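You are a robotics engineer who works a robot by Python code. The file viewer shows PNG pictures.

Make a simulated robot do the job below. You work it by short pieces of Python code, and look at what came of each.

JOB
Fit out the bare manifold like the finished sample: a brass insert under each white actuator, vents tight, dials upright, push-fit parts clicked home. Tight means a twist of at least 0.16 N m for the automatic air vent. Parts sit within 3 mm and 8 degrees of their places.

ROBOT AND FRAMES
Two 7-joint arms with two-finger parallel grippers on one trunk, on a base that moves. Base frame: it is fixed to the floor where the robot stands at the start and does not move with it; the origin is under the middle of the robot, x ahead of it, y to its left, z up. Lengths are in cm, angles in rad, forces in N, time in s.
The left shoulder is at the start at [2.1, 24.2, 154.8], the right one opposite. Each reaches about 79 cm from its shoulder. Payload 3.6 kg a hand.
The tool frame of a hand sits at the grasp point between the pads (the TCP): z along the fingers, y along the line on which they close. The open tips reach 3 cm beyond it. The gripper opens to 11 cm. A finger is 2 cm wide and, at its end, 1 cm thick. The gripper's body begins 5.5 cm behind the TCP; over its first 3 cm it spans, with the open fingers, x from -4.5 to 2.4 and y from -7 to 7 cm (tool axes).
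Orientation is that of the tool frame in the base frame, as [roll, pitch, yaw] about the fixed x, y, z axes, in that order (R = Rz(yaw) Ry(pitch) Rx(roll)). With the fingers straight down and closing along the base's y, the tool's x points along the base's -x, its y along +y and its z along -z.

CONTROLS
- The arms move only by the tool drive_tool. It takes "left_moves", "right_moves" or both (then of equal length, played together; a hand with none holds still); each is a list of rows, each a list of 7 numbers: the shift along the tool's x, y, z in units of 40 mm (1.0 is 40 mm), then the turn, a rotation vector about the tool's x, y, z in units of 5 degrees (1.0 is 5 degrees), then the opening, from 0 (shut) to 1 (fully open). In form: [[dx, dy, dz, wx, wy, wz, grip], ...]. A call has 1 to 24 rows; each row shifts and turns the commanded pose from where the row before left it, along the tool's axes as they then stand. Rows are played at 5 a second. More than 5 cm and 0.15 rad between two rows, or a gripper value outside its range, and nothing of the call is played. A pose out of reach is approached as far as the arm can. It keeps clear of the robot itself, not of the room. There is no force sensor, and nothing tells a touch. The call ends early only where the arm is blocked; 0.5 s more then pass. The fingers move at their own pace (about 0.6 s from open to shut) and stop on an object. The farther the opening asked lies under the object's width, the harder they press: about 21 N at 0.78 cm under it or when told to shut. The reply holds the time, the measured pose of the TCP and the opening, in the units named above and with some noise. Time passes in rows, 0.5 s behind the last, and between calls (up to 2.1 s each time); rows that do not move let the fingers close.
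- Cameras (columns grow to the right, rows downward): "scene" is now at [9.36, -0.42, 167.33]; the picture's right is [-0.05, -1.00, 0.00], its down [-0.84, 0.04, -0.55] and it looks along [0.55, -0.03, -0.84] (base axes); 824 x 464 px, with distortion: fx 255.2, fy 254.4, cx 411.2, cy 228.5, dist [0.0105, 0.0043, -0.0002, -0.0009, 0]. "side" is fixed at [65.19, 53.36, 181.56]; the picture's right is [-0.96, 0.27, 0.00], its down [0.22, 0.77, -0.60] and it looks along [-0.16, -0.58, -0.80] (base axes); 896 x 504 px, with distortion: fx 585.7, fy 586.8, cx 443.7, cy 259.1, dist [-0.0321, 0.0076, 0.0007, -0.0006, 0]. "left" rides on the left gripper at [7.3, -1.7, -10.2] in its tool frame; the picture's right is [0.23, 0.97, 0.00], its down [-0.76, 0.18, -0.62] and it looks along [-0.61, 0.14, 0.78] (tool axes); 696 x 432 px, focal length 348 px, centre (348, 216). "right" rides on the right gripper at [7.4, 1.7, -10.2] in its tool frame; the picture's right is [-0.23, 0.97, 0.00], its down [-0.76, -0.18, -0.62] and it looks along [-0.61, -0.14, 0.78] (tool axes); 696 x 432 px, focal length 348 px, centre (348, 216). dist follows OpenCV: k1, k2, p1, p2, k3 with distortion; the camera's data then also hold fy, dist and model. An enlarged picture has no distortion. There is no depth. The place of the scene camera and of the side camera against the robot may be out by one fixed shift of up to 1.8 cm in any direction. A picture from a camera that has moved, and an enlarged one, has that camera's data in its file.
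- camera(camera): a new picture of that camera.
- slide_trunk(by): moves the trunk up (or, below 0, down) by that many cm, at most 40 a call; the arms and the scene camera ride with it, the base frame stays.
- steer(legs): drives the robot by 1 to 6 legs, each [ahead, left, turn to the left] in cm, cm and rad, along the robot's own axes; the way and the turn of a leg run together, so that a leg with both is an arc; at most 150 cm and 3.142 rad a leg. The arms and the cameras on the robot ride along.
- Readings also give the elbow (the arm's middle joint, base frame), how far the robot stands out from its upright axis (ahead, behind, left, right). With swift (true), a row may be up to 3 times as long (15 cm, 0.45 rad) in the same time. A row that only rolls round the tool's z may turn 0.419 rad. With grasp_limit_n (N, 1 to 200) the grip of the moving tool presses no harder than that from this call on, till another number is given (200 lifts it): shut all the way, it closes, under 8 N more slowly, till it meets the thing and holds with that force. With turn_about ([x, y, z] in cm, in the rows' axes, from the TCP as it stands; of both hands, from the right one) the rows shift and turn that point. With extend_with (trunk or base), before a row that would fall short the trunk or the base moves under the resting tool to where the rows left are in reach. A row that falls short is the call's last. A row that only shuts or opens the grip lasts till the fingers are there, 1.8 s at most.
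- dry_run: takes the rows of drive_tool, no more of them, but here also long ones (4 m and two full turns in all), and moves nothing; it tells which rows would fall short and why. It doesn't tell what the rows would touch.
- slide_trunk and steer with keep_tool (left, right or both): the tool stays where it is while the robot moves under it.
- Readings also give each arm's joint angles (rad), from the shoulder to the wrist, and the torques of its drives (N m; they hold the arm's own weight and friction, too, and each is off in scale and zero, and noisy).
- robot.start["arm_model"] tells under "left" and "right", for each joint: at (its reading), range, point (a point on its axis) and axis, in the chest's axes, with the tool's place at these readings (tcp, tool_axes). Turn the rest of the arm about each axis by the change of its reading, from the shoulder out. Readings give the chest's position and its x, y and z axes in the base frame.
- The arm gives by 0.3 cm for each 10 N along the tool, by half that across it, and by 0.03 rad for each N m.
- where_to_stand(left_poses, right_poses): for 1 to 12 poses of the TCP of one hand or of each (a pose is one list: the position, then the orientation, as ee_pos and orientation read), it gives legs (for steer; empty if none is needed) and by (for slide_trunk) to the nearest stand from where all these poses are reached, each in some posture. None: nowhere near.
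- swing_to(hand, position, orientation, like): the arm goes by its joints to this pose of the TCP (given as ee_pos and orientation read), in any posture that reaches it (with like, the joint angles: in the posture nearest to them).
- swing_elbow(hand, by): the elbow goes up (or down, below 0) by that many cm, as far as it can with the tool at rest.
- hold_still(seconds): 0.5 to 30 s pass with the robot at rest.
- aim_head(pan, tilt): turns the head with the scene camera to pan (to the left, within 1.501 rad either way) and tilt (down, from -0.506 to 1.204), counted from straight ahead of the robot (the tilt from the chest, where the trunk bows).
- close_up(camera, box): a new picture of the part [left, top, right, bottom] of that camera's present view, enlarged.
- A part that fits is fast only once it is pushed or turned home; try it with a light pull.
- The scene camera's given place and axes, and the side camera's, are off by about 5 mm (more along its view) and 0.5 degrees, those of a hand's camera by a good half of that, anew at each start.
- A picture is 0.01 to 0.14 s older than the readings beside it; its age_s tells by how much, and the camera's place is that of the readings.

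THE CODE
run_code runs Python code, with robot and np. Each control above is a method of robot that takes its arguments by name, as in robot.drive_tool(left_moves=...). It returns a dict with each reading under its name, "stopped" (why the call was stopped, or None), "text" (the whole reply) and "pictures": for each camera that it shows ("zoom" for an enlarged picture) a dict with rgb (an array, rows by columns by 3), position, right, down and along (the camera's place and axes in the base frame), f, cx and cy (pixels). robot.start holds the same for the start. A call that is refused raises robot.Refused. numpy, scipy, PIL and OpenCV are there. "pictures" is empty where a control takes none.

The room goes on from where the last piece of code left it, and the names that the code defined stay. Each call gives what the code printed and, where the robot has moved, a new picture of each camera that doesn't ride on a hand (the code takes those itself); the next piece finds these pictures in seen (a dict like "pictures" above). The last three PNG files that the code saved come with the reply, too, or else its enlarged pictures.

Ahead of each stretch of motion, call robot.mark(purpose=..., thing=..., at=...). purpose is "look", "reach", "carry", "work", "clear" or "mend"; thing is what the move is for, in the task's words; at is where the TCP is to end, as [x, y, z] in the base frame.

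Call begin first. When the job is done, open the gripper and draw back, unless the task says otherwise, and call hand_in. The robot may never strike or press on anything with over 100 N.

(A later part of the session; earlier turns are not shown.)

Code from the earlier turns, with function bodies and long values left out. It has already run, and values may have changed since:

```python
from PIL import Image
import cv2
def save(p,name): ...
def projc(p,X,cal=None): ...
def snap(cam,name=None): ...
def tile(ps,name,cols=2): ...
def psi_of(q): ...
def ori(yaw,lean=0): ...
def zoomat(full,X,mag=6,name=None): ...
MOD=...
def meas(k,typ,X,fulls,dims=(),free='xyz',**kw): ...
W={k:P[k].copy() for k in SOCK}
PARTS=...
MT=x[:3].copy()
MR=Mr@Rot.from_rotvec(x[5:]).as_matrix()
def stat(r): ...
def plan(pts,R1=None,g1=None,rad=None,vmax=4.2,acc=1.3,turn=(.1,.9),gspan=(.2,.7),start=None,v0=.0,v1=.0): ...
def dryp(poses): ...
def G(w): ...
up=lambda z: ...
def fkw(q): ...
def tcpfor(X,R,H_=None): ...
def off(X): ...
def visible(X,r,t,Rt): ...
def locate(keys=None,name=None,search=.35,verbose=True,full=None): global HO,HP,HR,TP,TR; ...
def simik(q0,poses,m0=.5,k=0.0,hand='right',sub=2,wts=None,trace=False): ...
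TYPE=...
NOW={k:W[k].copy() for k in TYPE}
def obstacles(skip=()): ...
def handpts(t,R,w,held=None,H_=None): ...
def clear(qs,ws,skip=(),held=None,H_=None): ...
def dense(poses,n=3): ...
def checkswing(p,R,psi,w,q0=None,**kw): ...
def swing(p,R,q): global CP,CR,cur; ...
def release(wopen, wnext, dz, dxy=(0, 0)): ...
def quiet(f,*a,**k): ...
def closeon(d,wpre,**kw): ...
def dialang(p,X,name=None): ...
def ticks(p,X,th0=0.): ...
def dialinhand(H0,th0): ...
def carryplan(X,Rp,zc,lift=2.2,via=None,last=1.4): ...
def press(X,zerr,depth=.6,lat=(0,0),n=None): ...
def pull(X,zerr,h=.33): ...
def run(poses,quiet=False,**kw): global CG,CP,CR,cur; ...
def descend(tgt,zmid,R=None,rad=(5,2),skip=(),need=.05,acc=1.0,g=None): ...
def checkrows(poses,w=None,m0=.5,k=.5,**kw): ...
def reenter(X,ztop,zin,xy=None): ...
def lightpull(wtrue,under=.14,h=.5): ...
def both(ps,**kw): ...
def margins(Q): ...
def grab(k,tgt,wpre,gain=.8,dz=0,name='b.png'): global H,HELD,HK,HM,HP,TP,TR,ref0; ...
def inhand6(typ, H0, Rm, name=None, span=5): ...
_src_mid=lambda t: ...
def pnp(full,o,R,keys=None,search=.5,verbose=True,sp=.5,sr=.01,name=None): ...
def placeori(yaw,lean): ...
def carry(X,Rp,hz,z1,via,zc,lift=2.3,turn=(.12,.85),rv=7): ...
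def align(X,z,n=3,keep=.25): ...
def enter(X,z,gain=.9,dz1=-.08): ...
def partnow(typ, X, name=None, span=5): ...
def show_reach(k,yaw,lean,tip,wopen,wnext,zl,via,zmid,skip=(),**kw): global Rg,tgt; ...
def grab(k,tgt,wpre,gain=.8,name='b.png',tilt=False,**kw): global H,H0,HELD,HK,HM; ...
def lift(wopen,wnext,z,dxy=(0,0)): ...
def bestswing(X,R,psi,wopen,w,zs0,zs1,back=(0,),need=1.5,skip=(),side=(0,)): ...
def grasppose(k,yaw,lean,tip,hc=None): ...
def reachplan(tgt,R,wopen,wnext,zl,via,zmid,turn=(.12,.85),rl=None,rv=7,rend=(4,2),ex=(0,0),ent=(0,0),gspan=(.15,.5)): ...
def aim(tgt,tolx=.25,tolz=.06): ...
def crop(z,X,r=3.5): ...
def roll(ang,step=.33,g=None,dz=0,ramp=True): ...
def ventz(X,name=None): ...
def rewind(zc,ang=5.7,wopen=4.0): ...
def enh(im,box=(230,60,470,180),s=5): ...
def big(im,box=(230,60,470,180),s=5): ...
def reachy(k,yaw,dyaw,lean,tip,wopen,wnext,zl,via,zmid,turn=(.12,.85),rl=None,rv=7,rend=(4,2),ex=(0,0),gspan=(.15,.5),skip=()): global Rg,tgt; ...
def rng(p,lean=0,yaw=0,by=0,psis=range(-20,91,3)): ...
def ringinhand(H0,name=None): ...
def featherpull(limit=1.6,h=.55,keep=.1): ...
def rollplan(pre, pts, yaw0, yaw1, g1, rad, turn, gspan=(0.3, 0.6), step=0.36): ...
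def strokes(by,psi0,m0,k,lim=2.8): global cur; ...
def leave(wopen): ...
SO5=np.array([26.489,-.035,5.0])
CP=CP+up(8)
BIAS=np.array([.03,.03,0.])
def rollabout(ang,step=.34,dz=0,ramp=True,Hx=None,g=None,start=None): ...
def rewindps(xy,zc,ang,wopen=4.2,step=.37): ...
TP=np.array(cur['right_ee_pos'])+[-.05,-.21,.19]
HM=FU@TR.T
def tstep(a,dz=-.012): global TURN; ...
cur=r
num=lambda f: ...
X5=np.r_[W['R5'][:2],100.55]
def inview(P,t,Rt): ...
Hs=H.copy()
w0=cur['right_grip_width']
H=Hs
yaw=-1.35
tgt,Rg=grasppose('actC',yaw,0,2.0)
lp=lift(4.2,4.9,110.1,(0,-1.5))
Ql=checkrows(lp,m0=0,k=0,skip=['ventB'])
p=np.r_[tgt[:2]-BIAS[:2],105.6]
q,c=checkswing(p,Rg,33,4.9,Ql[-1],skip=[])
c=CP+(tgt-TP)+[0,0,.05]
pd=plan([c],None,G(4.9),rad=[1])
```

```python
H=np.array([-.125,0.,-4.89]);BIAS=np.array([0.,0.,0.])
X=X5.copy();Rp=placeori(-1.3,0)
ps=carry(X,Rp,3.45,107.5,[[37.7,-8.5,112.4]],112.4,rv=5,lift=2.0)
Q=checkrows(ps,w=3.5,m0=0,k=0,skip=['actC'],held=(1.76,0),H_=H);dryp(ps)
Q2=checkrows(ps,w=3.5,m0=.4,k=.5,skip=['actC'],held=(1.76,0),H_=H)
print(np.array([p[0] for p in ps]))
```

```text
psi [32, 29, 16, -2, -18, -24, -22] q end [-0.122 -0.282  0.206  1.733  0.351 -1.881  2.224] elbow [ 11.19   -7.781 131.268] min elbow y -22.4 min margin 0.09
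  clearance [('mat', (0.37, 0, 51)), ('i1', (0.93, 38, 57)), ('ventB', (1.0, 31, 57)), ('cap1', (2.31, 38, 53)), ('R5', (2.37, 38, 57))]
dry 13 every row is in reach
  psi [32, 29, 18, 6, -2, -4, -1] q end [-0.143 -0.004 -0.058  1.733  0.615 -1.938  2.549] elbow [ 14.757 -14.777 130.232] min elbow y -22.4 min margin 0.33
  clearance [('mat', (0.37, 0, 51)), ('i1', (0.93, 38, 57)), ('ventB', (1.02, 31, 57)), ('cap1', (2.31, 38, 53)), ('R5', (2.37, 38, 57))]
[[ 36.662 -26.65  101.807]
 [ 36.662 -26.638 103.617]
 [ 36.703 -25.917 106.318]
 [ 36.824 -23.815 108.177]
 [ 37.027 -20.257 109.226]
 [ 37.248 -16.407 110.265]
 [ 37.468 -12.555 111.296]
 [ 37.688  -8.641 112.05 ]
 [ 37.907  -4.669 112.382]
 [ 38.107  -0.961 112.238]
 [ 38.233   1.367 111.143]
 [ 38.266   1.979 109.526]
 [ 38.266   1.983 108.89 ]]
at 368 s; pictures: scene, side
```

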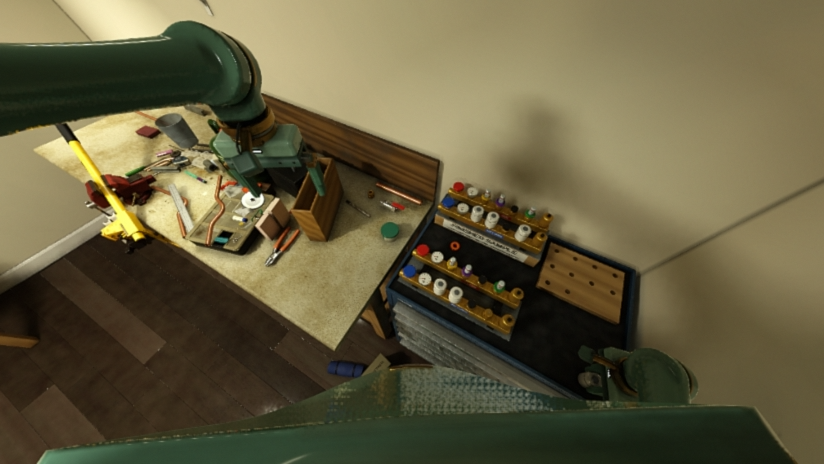

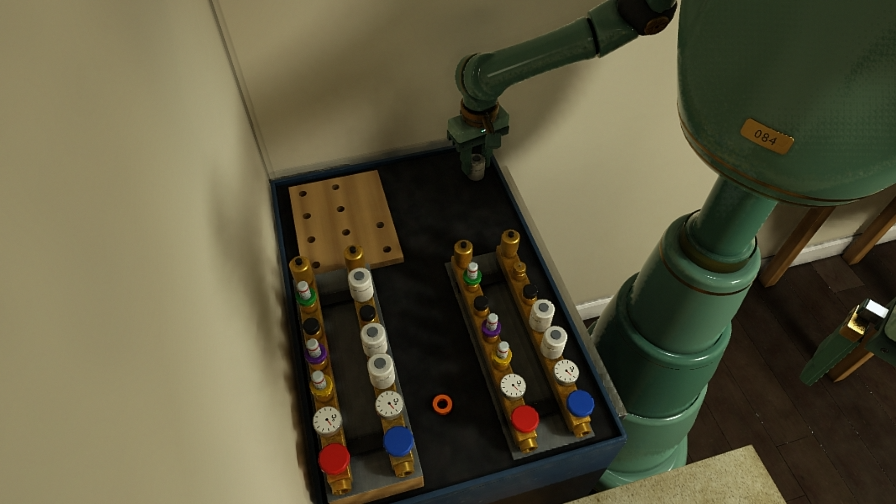

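```python
hov=tcpfor(X+up(3.45),Rp)-BIAS
ps=plan([[CP[0],CP[1],107.8],[37.7,-8.5,112.8],[hov[0],hov[1],112.8],hov],Rp,0.,rad=[(4.5,4),5,(3.6,2.8)],turn=(.12,.85))
Q2=checkrows(ps,w=3.5,m0=.4,k=.5,skip=['actC'],held=(1.76,0),H_=H);t=dryp(ps);assert 'every row' in t
robot.mark(purpose='carry',thing='white actuator',at=[float(a) for a in tcpfor(X,Rp)])
run(ps);PARTS.pop('insR5');obs=locate(full='a.png',name='b.png');ref0=cur;print(off(X))
H6,R6_=inhand6('act',H,HM,'c.png',span=7)
sd=snap('side');ovs=[];meas('a','act',X+off(X),[sd],free='xy',rngs=(.2,.12,.06));print(X+off(X));ovs.append(crop(zoomat(sd,X+up(4)),X+up(4),5));tile([cv2.resize(o,(450,450)) for o in ovs],'d.png',2)
```

```text
psi [32, 29, 18, 5, -3, -3, 0] q end [-0.143  0.003 -0.064  1.733  0.62  -1.938  2.557] elbow [ 14.865 -14.928 130.231] min elbow y -22.4 min margin 0.32
  clearance [('mat', (0.39, 0, 51)), ('i1', (0.93, 38, 57)), ('ventB', (1.51, 31, 57)), ('cap1', (2.31, 38, 53)), ('R5', (2.37, 38, 57))]
dry 13 every row is in reach
t 371.2 pos [38.23, 2.05, 108.68] ori [3.141, 0.002, 1.84] w 3.41 elbow [14.26, -13.86, 129.91] psi -3 
  q [-0.147, -0.03, -0.035, 1.738, 0.59, -1.939, 2.525] tau [5.29, -0.27, 0.21, 6.66, 0.24, 0.16, -0.05] chest [1.76, 5.3, 161.41] stopped None
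pnp ['capF4', 'vF6'] rms 0.37 sd [0.04  0.037 0.048]
tool by camera [ 38.179   2.003 108.895] tilt [ 0.195 -0.272] yaw -1.3024 | -reading [-0.051 -0.047  0.215] | -command [-0.087  0.021  0.005]
[-0.081  0.005  3.454]
in hand [-0.157  0.007 -4.845] tilt deg [0.024 0.158] sd [0.009 0.007 0.037 0.482 0.241] inl 1.00
a [ 38.189   2.072 104.004] [[1.76, 0.0, 4.4, 0.2]] [0.71]
[ 38.163   2.1   104.004]
at 371 s; pictures: scene, side, a.png, c.png, d.png
```

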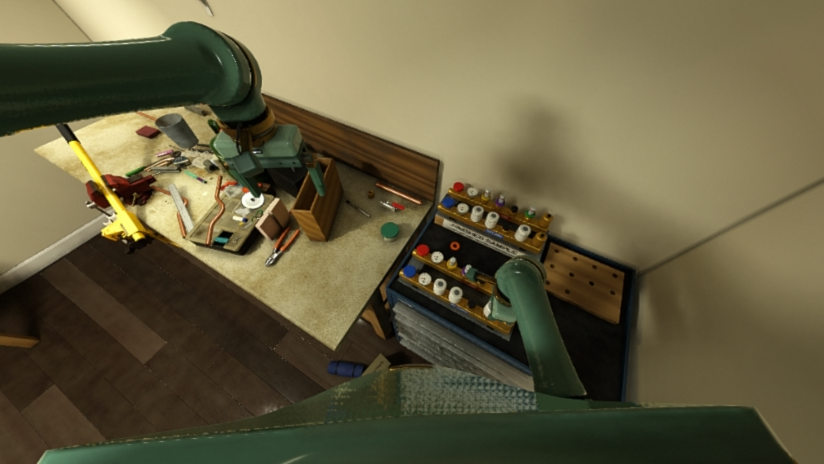

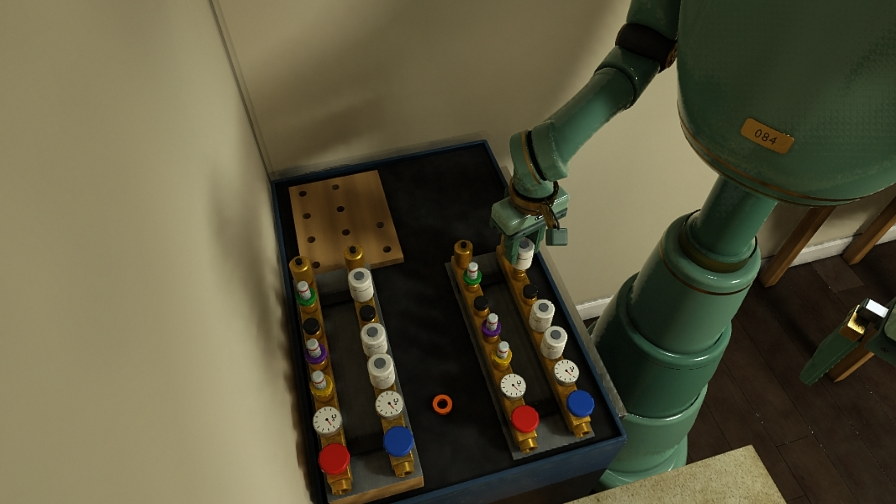

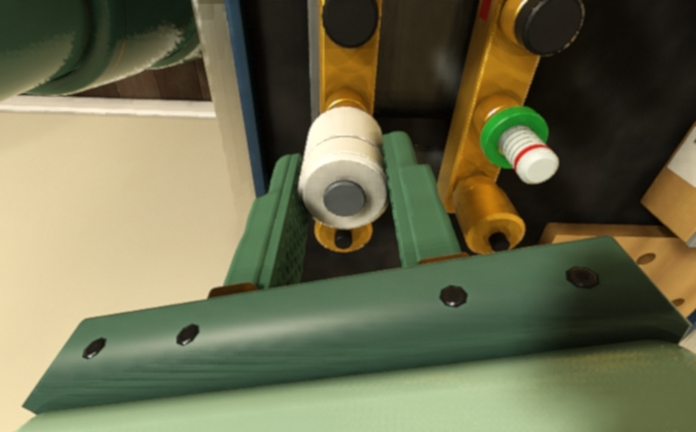

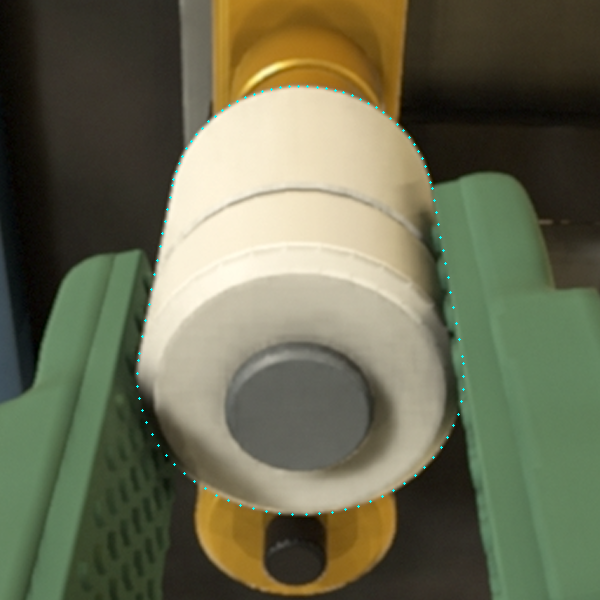

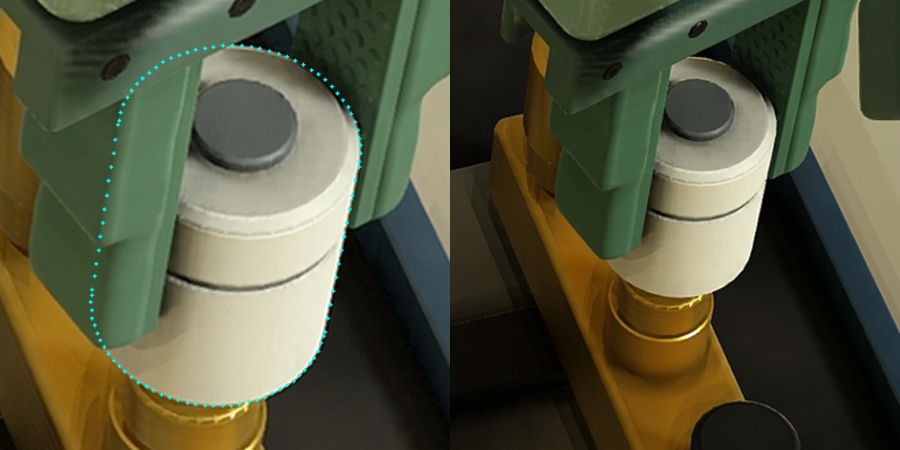

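```python
H=np.array([-.143,.005,-4.88]);BIAS=np.array([-.04,-.01,0.])
print(off(X))
e=align(X,1.45,n=5,keep=.4);save(HP,'a.png')
sd=snap('side');ovs=[];meas('a','act',X+off(X),[sd],free='xy',rngs=(.2,.12,.06));print(X+off(X),X);ovs.append(crop(zoomat(sd,X+up(3)),X+up(3),4));tile([cv2.resize(o,(450,450)) for o in ovs],'d.png',2)
```

```text
[-0.081  0.024  3.464]
tool by camera [ 38.336   1.969 106.792] tilt [ 0.106 -0.247] yaw -1.3017 | -reading [-0.044 -0.191  0.162] | -command [ 0.017 -0.008 -0.086]
ALIGN from [-0.081  0.024  3.464] to [ 0.068 -0.008  1.362] cmd [0.053 0.013 1.448] F [ 0.513 -0.075 -0.502]
a [ 38.314   2.079 101.912] [[1.76, 0.0, 4.4, 0.2]] [0.71]
[ 38.312   2.087 101.912] [ 38.244   2.095 100.55 ]
at 373 s; pictures: scene, side, a.png, d.png
```

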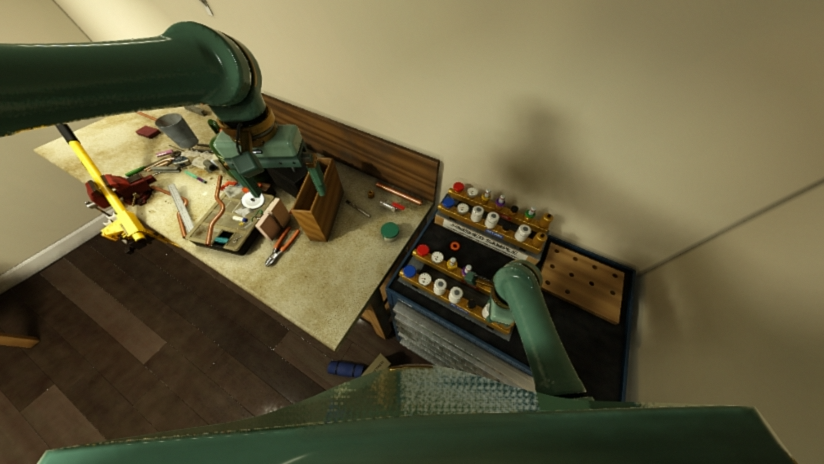

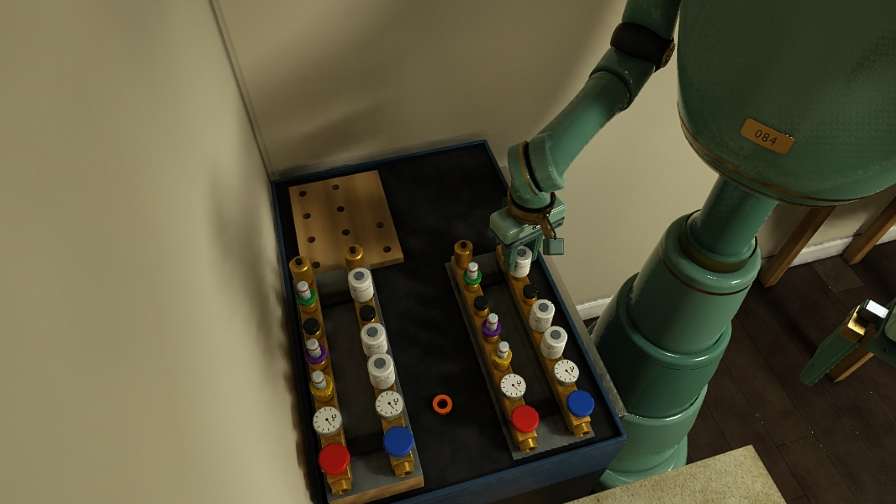

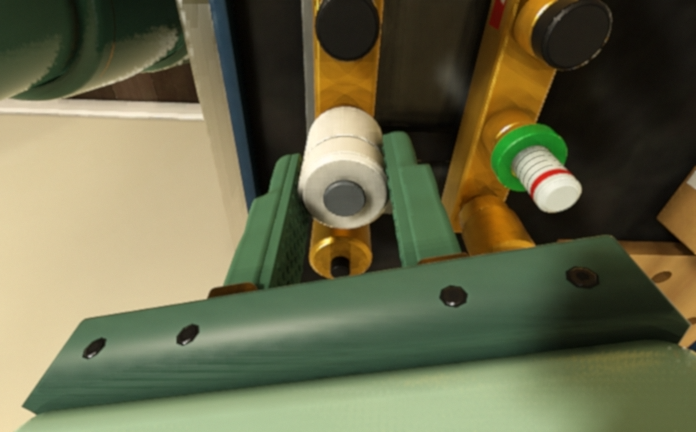

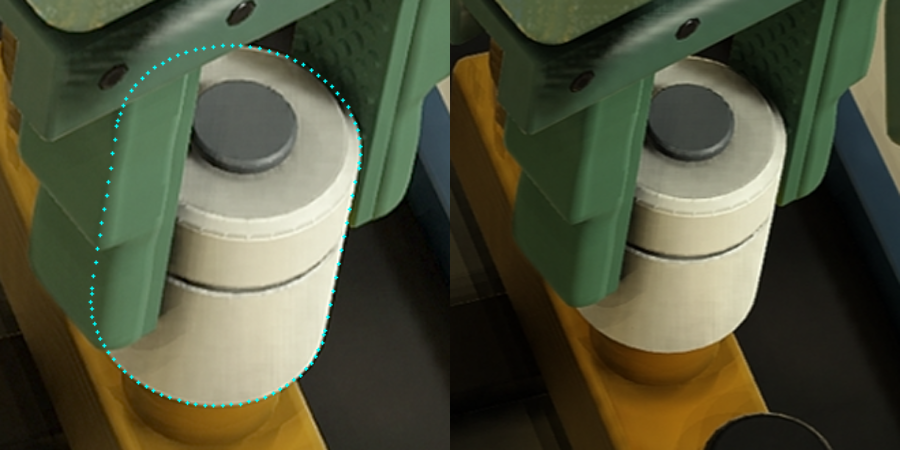

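```python
e,zerr=enter(X,.5,gain=.8);save(HP,'a.png');stat(cur)
```

```text
tool by camera [ 38.278   2.076 106.062] tilt [ 0.145 -0.417] yaw -1.3023 | -reading [ 0.028 -0.124  0.092] | -command [0.014 0.092 0.045]
ENTER from [ 0.068 -0.008  1.362] to [0.014 0.084 0.631] cmd [-0.002  0.02   0.587] F [ 1.655  0.935 -2.42 ]
t 373.9 pos [38.25, 2.2, 105.97] ori [3.141, 0.004, 1.84] w 3.41 elbow [15.08, -14.27, 129.9] psi -1 
  q [-0.131, -0.003, -0.061, 1.625, 0.55, -1.805, 2.492] tau [6.76, -1.09, 0.55, 6.11, 0.17, 0.32, 0.0] chest [1.76, 5.35, 161.42] stopped None
at 374 s; pictures: scene, side, a.png
```

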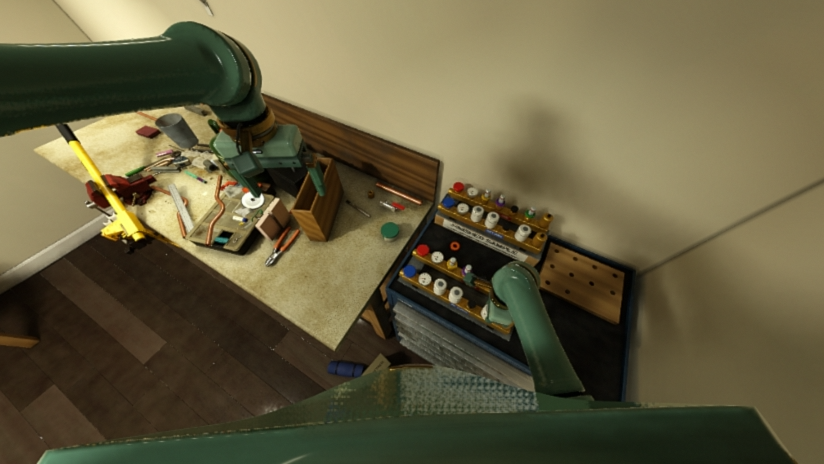

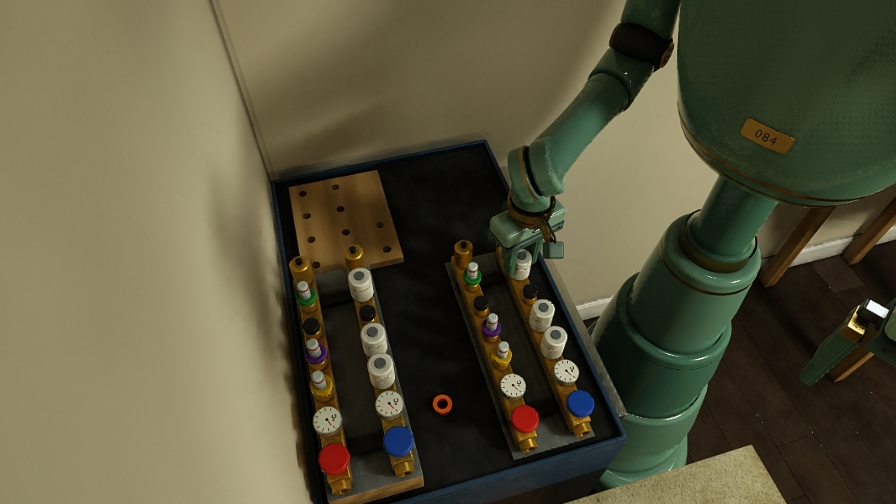

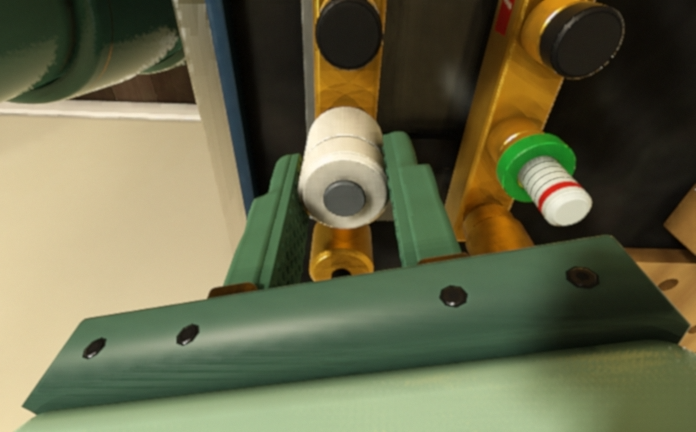

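```python
robot.mark(purpose='work',thing='white actuator',at=[float(a) for a in tcpfor(X,Rp)])
press(X,0.,depth=.9,lat=(0,-.04));stat(cur)
partnow('act',X,'a.png',span=7)
sd=snap('side');z1=zoomat(sd,X+up(2));ovs=[];meas('a','act',X,[sd],free='z',rngs=(.12,.08,.05));meas('a3','act',np.r_[W['R3'][:2],100.55],[sd],free='z',rngs=(.12,.08,.05))
```

```text
pnp ['capF4', 'capR4'] rms 0.33 sd [0.03  0.028 0.044]
tool by camera [ 38.266   2.006 105.384] tilt [ 0.436 -0.335] yaw -1.3033 | -reading [-0.074 -0.104  0.114] | -command [0.002 0.062 0.854]
PRESS off [ 0.027  0.021 -0.047] F [  1.82    2.852 -25.852] w 3.41
t 375.2 pos [38.34, 2.11, 105.27] ori [3.136, 0.004, 1.839] w 3.41 elbow [15.61, -14.93, 130.02] psi 1 
  q [-0.124, 0.019, -0.08, 1.593, 0.55, -1.766, 2.496] tau [0.78, -1.41, -0.05, -0.09, 0.51, 0.7, -0.05] chest [1.48, 5.37, 161.37] stopped None
PART above seat -0.051 [0.73]
a [ 38.244   2.095 100.58 ] [[1.76, 0.0, 4.4, 0.2]] [0.69]
a3 [ 38.259  12.096 100.598] [[1.76, 0.0, 4.4, 0.2]] [0.93]
at 375 s; pictures: scene, side, a.png
```

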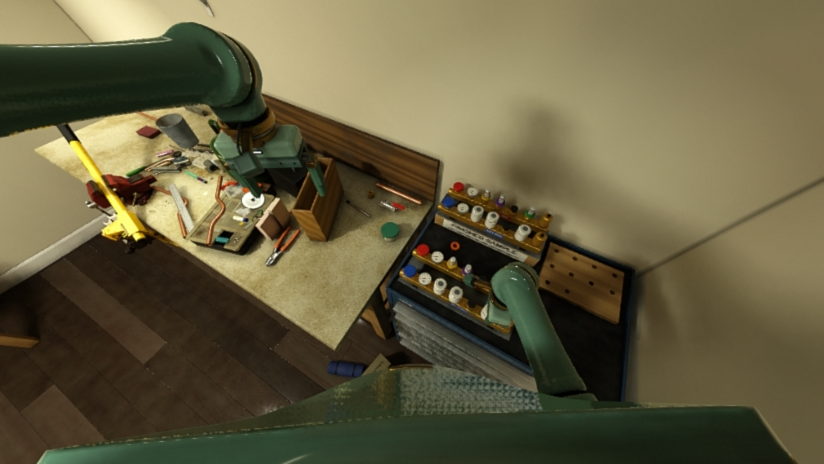

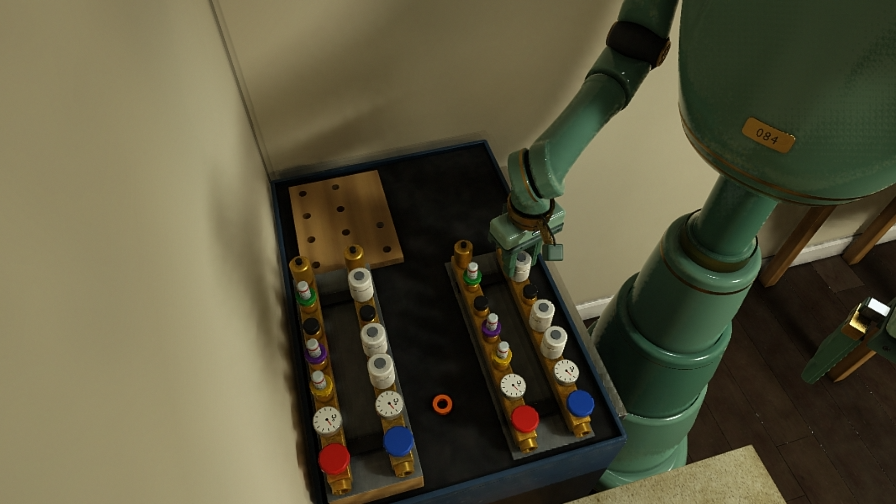

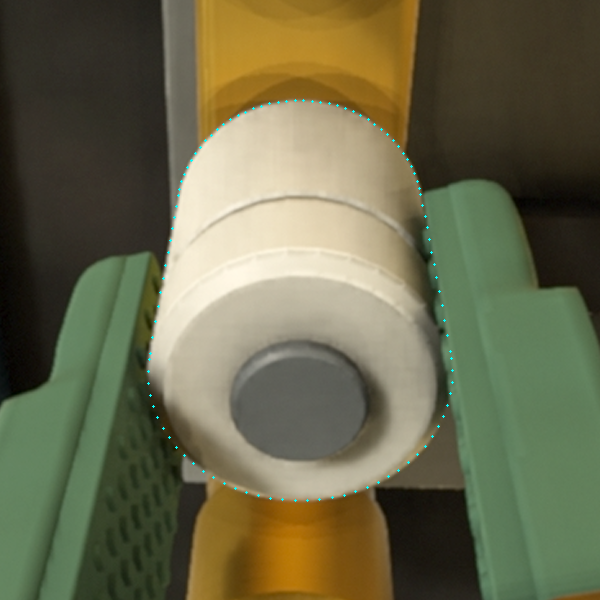

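```python
featherpull(2.0);stat(cur)
partnow('act',X,'b.png',span=7)
sd=snap('side');z2=zoomat(sd,X+up(2));ovs=[];meas('a','act',X,[sd],free='z',rngs=(.12,.08,.05));tile([crop(z1,X+up(2),3.5),crop(z2,X+up(2),3.5)],'c.png',2)
```

```text
pnp ['capR4'] rms 0.10 sd [0.031 0.035 0.099]
tool by camera [ 38.291   2.004 105.8  ] tilt [ 0.223 -0.333] yaw -1.3027 | -reading [ 0.041 -0.116  0.26 ] | -command [ 0.027  0.061 -0.134]
FEATHER PULL hand rose 0.416 w 3.48 F [1.218 0.118 1.582]
t 377.1 pos [38.25, 2.12, 105.54] ori [3.137, 0.005, 1.839] w 3.48 elbow [15.19, -14.66, 129.98] psi 0 
  q [-0.129, 0.01, -0.073, 1.613, 0.553, -1.787, 2.498] tau [6.73, -0.48, 0.66, 7.26, 0.09, 0.22, 0.02] chest [1.58, 5.42, 161.33] stopped None
PART above seat 0.034 [0.72]
a [ 38.244   2.095 100.579] [[1.76, 0.0, 4.4, 0.2]] [0.7]
at 377 s; pictures: scene, side, b.png, c.png
```

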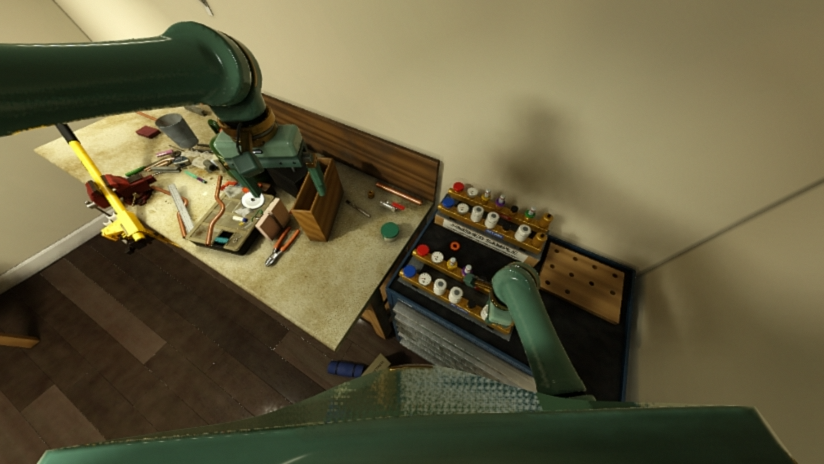

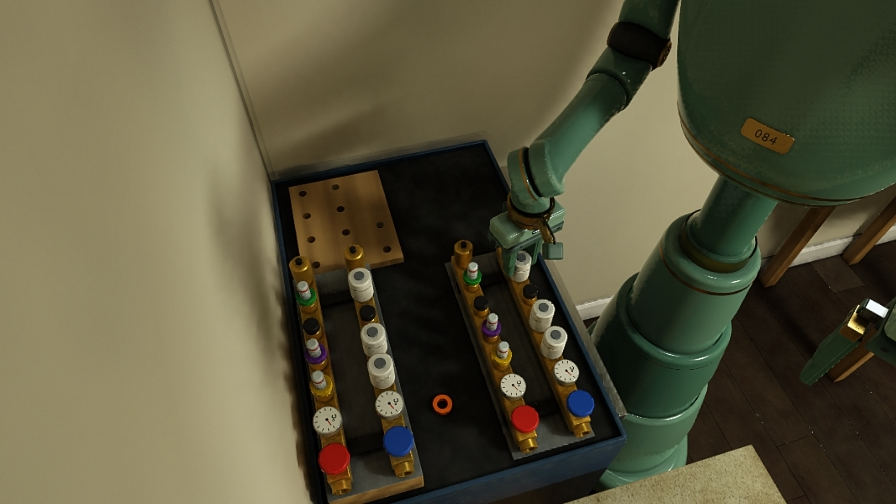

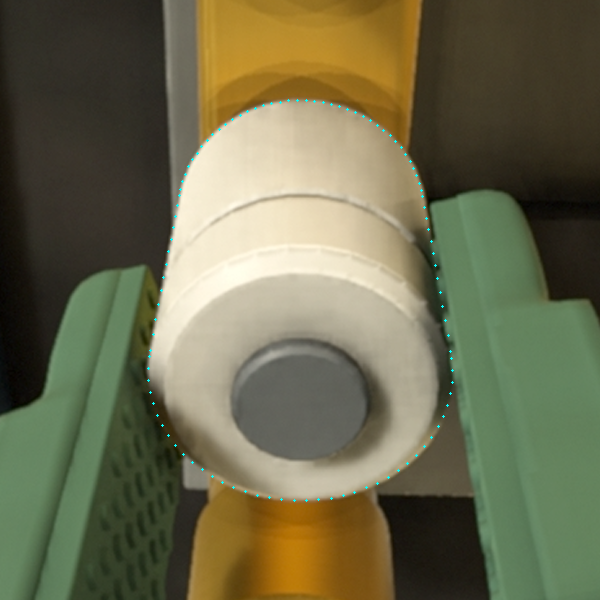

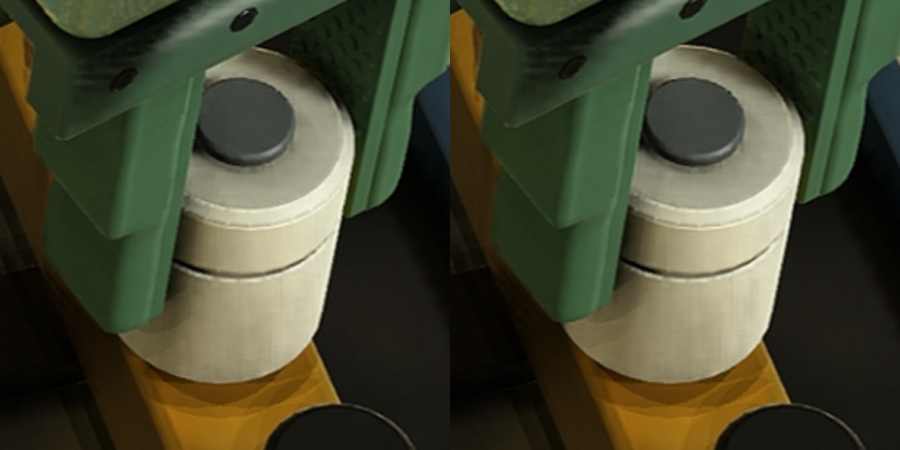

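```python
NOW['actC']=X.copy();PARTS['aR5']=(X+up(.03),'act');HELD=None
a=leave(4.8);p0=a[-1][0]
ps=a+plan([np.r_[p0[:2],114.5],[37.0,-6.0,119.5]],None,G(7.5),rad=[(4,4)],gspan=(.45,.95),start=a[-1])
Q=checkrows(ps,m0=0,k=0,skip=['actC']);t=dryp(ps);print(np.c_[np.array([p[0] for p in ps]),[p[2]*11 for p in ps]])
Q2=checkrows(ps,m0=.4,k=.5,skip=['actC'])
```

```text
psi [0, -1, -7, -8, -8] q end [-0.236 -0.17   0.257  2.213  0.887 -2.515  2.529] elbow [  9.865 -12.748 130.869] min elbow y -14.9 min margin 0.23
  clearance [('i1', (1.26, 0, 39)), ('R5', (1.61, 0, 39)), ('ventB', (2.25, 2, 0)), ('barR', (2.58, 0, 31)), ('cap1', (2.83, 0, 31))]
dry 9 every row is in reach
[[ 38.264   1.944 105.934   4.8  ]
 [ 38.264   1.944 106.557   4.8  ]
 [ 38.264   1.944 108.332   4.8  ]
 [ 38.259   1.912 111.259   4.8  ]
 [ 38.1     0.913 114.354   4.864]
 [ 37.711  -1.533 116.688   6.097]
 [ 37.32   -3.988 118.234   7.278]
 [ 37.083  -5.477 119.171   7.5  ]
 [ 37.     -6.    119.5     7.5  ]]
  psi [0, -1, -4, -2, -1] q end [-0.259 -0.073  0.196  2.213  0.984 -2.53   2.655] elbow [ 10.767 -15.526 130.696] min elbow y -15.5 min margin 0.30
  clearance [('i1', (1.26, 0, 39)), ('R5', (1.61, 0, 39)), ('ventB', (2.25, 2, 0)), ('barR', (2.58, 0, 31)), ('cap1', (2.83, 0, 31))]
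at 377 s; pictures: scene, side
```

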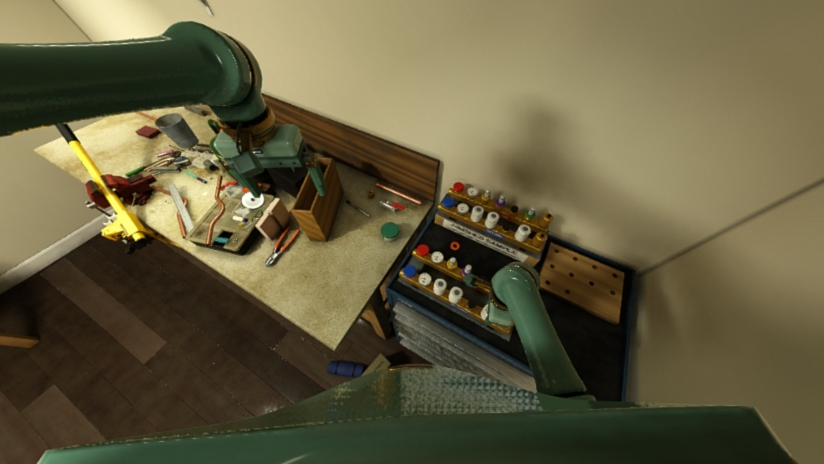

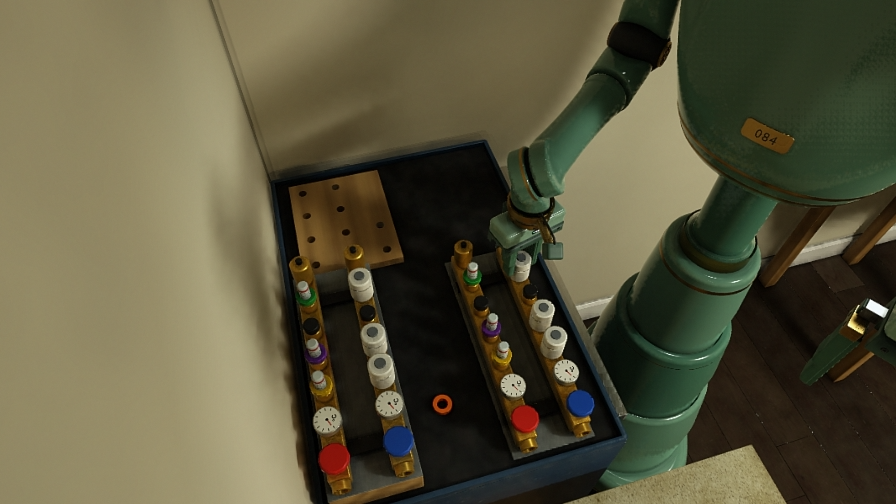

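```python
ps=a+plan([np.r_[p0[:2],114.5],[38.5,-6.0,117.6]],None,1.0,rad=[(4,4)],gspan=(.5,1.0),start=a[-1])
Q=checkrows(ps,m0=0,k=0,skip=['actC']);t=dryp(ps);print(np.c_[np.array([p[0] for p in ps]),[p[2]*11 for p in ps]])
assert 'every row' in t and Q[:,5].min()>-2.46
robot.mark(purpose='clear',thing='white actuator',at=[float(v) for v in ps[-1][0]])
run(ps,grasp_limit_n=200)
z1=robot.close_up(camera='side',box=[425,215,645,465])['pictures']['zoom'];z2=robot.close_up(camera='side',box=[240,235,460,500])['pictures']['zoom']
z3=robot.close_up(camera='scene',box=[390,170,590,350])['pictures']['zoom']
Image.fromarray(z1['rgb']).save('a.png');Image.fromarray(z2['rgb']).save('b.png');Image.fromarray(z3['rgb']).save('c.png')
```

```text
psi [0, -1, -7, -5, -3] q end [-0.22  -0.097  0.238  2.119  0.868 -2.403  2.509] elbow [ 11.419 -14.375 130.562] min elbow y -14.9 min margin 0.30
  clearance [('i1', (1.26, 0, 39)), ('R5', (1.61, 0, 39)), ('ventB', (2.25, 2, 0)), ('barR', (2.58, 0, 31)), ('cap1', (2.83, 0, 31))]
dry 9 every row is in reach
[[ 38.264   1.944 105.934   4.8  ]
 [ 38.264   1.944 106.53    4.8  ]
 [ 38.264   1.944 108.227   4.8  ]
 [ 38.265   1.927 111.023   4.8  ]
 [ 38.292   1.02  113.851   4.8  ]
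 [ 38.36   -1.268 115.732   6.727]
 [ 38.437  -3.865 116.767   9.789]
 [ 38.484  -5.445 117.383  10.904]
 [ 38.5    -6.    117.6    11.   ]]
t 379.5 pos [38.55, -5.73, 117.44] ori [-3.141, 0.003, 1.84] w 10.92 elbow [12.0, -15.73, 130.23] psi 0 
  q [-0.236, -0.042, 0.197, 2.122, 0.923, -2.41, 2.583] tau [4.53, 0.28, 0.51, 5.87, 0.09, 0.02, 0.02] chest [1.58, 5.42, 161.3] stopped None
at 380 s; pictures: scene, side, a.png, b.png, c.png
```

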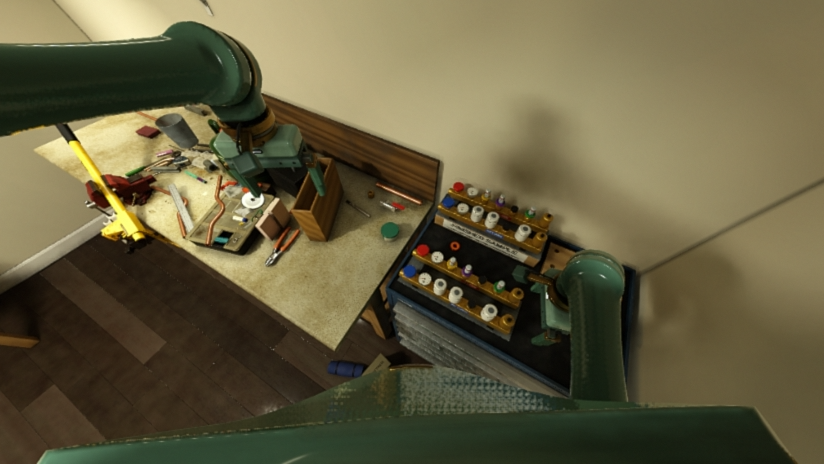

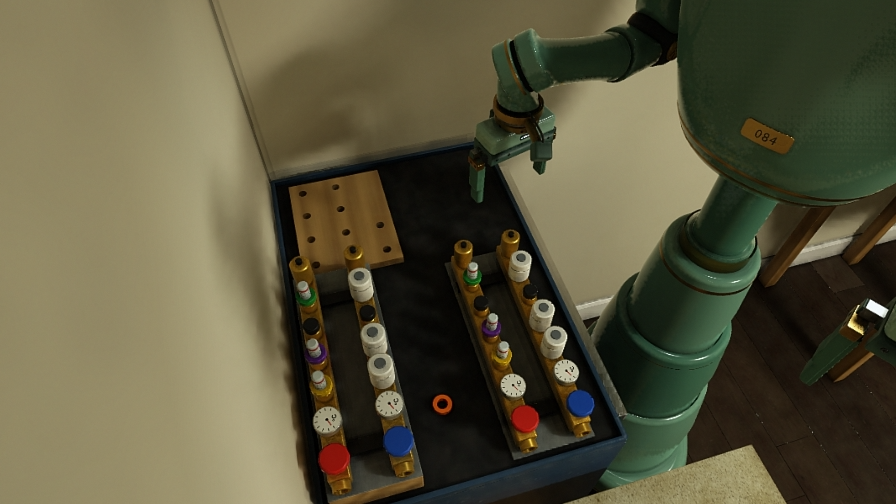

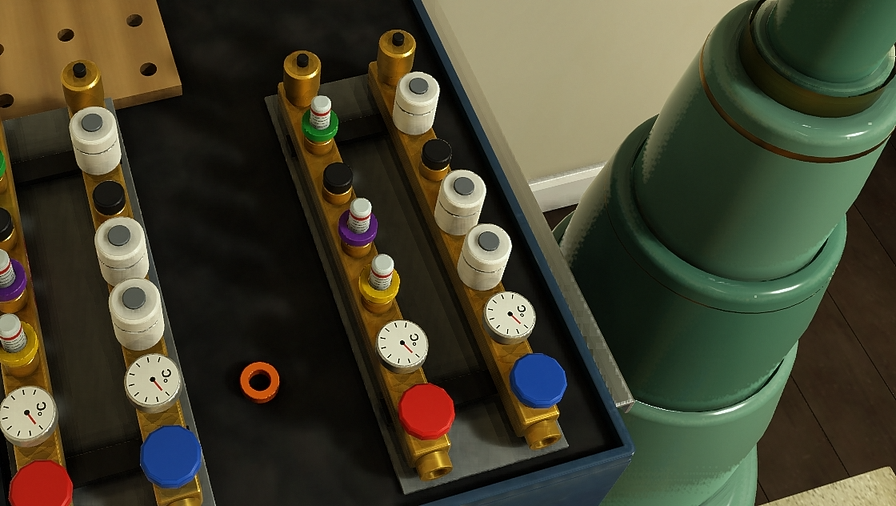

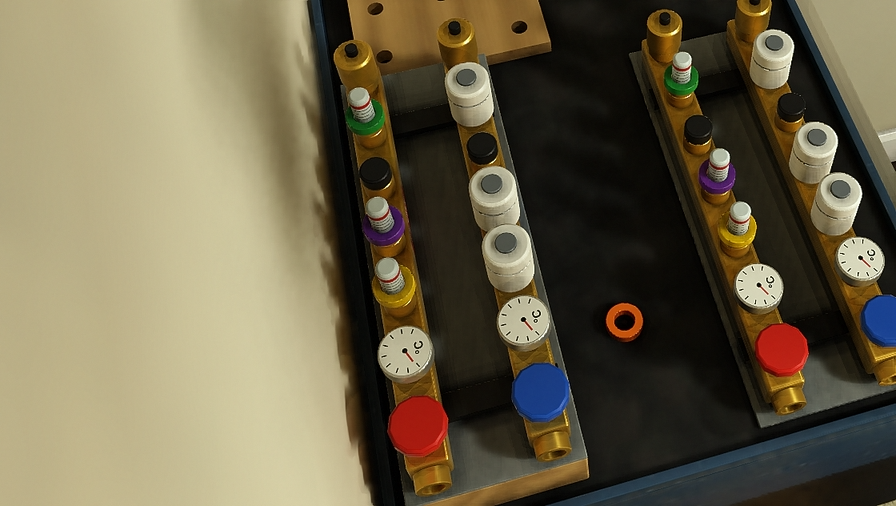

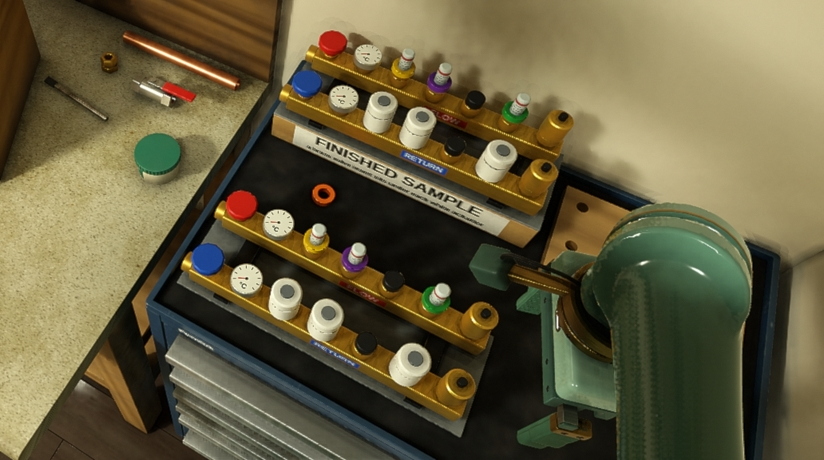

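```python
print(list(MOD.keys()));print({k:np.round(v,2).tolist() for k,v in NOW.items()})
import io,contextlib
sd=snap('side');ovs=[]
for k in NOW:
    if k not in TYPE or TYPE[k] not in MOD or TYPE[k].startswith('ins') or NOW[k][2]<99: continue
    out=[]
    for o in (np.zeros(3),np.array(SO5)):
        with contextlib.redirect_stdout(io.StringIO()):
            f=meas('tmp',TYPE[k],NOW[k]+o,[sd],free='z',rngs=(.15,.1,.05));g=meas('tmp',TYPE[k],NOW[k]+o+up(.03),[sd],free='xy',rngs=(.15,.1,.05))
        out.append((f['X'][2]-o[2]-NOW[k][2],g['X'][:2]-o[:2]-NOW[k][:2],f['inl'][0]))
    print('%-7s %-6s mine dz %+.2f xy %s inl %.2f | sample dz %+.2f xy %s inl %.2f'%(k,TYPE[k],out[0][0],np.round(out[0][1],2),out[0][2],out[1][0],np.round(out[1][1],2),out[1][2]))
def topview(P,r=2.2,n=400):
    z=zoomat(sd,P,5);g=np.linspace(r,-r,n);xx,yy=np.meshgrid(g,g,indexing='ij');pts=np.c_[P[0]+xx.ravel(),P[1]+yy.ravel(),np.full(n*n,P[2])]
    uv=projc(z,pts).astype(np.float32);return cv2.remap(z['rgb'],uv[:,0].reshape(n,n),uv[:,1].reshape(n,n),cv2.INTER_CUBIC)
ims=[];angs=[]
for k in [k for k in NOW if TYPE.get(k)=='dial']:
    for o in (np.zeros(3),np.array(SO5)):
        im=topview(NOW[k]+o+up(max(m[2] for m in MOD['dial'])));f=im.astype(float);m=(f[...,0]>f[...,1]*1.6)&(f[...,0]>90)&(f[...,2]>f[...,1]*.55);yy,xx=np.nonzero(m);s=np.hypot(yy-200,xx-200)<140;p=np.c_[xx[s],yy[s]].astype(float);p-=p.mean(0);v=np.linalg.svd(p,full_matrices=False)[2][0]
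        angs.append((k,'sample' if o[0] else 'mine',round(np.degrees(np.arctan2(v[1],v[0]))%180,1),len(p)));ims.append(im)
print(angs);tile(ims,'d.png',4)
```

```text
['ring', 'act', 'vent', 'knob', 'dial', 'cap', 'ins', 'meter', 'spin', 'stud', 'pin', 'ins2', 'meterS', 'tube']
{'actA': [38.26, 12.1, 100.55], 'actB': [38.27, 17.1, 100.55], 'actC': [38.24, 2.1, 100.55], 'ventA': [46.64, -2.9, 100.7], 'ventB': [38.24, -2.9, 100.7], 'blue': [38.27, 27.28, 100.7], 'red': [46.68, 27.28, 100.7], 'cap1': [38.25, 7.1, 101.7], 'cap2': [46.65, 7.09, 101.7], 'i1': [38.24, 2.1, 101.7], 'i2': [38.26, 12.1, 101.7], 'i3': [38.27, 17.1, 101.7], 'm1': [46.66, 17.09, 101.7], 'm2': [46.65, 12.09, 101.7], 'm3': [46.64, 2.09, 101.7], 'dial1': [38.27, 22.1, 101.7], 'dial2': [46.67, 22.09, 101.7], 'green': [46.64, 2.09, 102.53], 'yellow': [46.66, 17.09, 102.55], 'purple': [46.65, 12.09, 102.55], 'orange': [56.68, 19.59, 96.1]}
actA    act    mine dz +0.05 xy [-0.   -0.02] inl 0.93 | sample dz +0.04 xy [ 0.   -0.01] inl 0.90
actB    act    mine dz +0.06 xy [-0.   -0.02] inl 0.99 | sample dz +0.03 xy [-0.  0.] inl 0.96
actC    act    mine dz +0.03 xy [ 0.   -0.01] inl 1.00 | sample dz +0.03 xy [0.01 0.01] inl 1.00
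ventA   vent   mine dz +0.06 xy [-0.01 -0.01] inl 0.70 | sample dz +0.03 xy [-0.  0.] inl 0.70
ventB   vent   mine dz +0.04 xy [-0.01 -0.01] inl 0.73 | sample dz -0.05 xy [-0.02  0.05] inl 0.51
blue    knob   mine dz +0.08 xy [-0.03 -0.02] inl 0.50 | sample dz -0.02 xy [-0.01  0.02] inl 0.52
red     knob   mine dz +0.04 xy [ 0.05 -0.08] inl 0.27 | sample dz -0.04 xy [0.   0.02] inl 0.54
cap1    cap    mine dz +0.05 xy [-0.01 -0.01] inl 0.79 | sample dz +0.05 xy [-0.   -0.01] inl 0.98
cap2    cap    mine dz +0.07 xy [-0.   -0.02] inl 0.92 | sample dz +0.04 xy [-0.01 -0.01] inl 0.91
m1      meter  mine dz +0.10 xy [-0.02 -0.04] inl 0.66 | sample dz +0.09 xy [ 0.01 -0.04] inl 0.58
m2      meter  mine dz +0.10 xy [-0.02 -0.04] inl 0.66 | sample dz +0.09 xy [ 0.   -0.03] inl 0.59
m3      meter  mine dz +0.06 xy [-0.   -0.02] inl 0.68 | sample dz +0.04 xy [ 0.01 -0.01] inl 0.61
dial1   dial   mine dz +0.10 xy [-0.02 -0.01] inl 0.87 | sample dz +0.04 xy [ 0.01 -0.01] inl 0.70
dial2   dial   mine dz +0.08 xy [-0.02 -0.02] inl 0.72 | sample dz +0.06 xy [ 0.   -0.01] inl 0.70
green   ring   mine dz +0.08 xy [-0.02 -0.02] inl 0.78 | sample dz +0.03 xy [0.01 0.  ] inl 0.77
yellow  ring   mine dz -0.06 xy [ 0.04 -0.01] inl 0.44 | sample dz +0.02 xy [-0.    0.01] inl 0.84
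purple  ring   mine dz -0.05 xy [0.06 0.02] inl 0.25 | sample dz -0.01 xy [-0.01  0.02] inl 0.76
[('dial1', 'mine', np.float64(155.4), 385), ('dial1', 'sample', np.float64(155.4), 266), ('dial2', 'mine', np.float64(155.4), 428), ('dial2', 'sample', np.float64(155.4), 374)]
at 380 s; pictures: d.png
```

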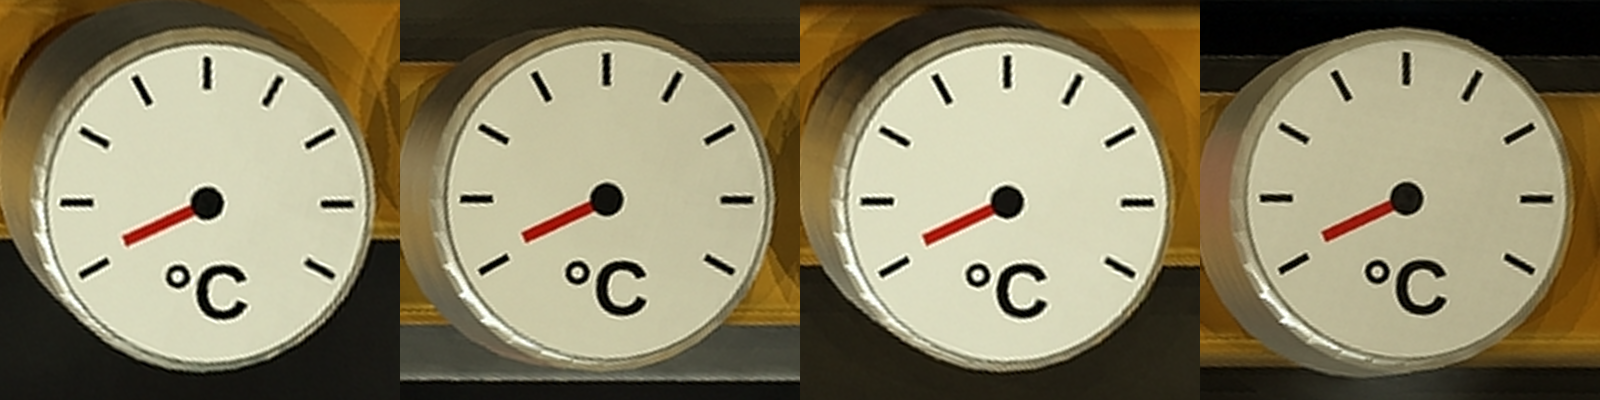

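Request:
hand_in()

```text
Handed in.
```

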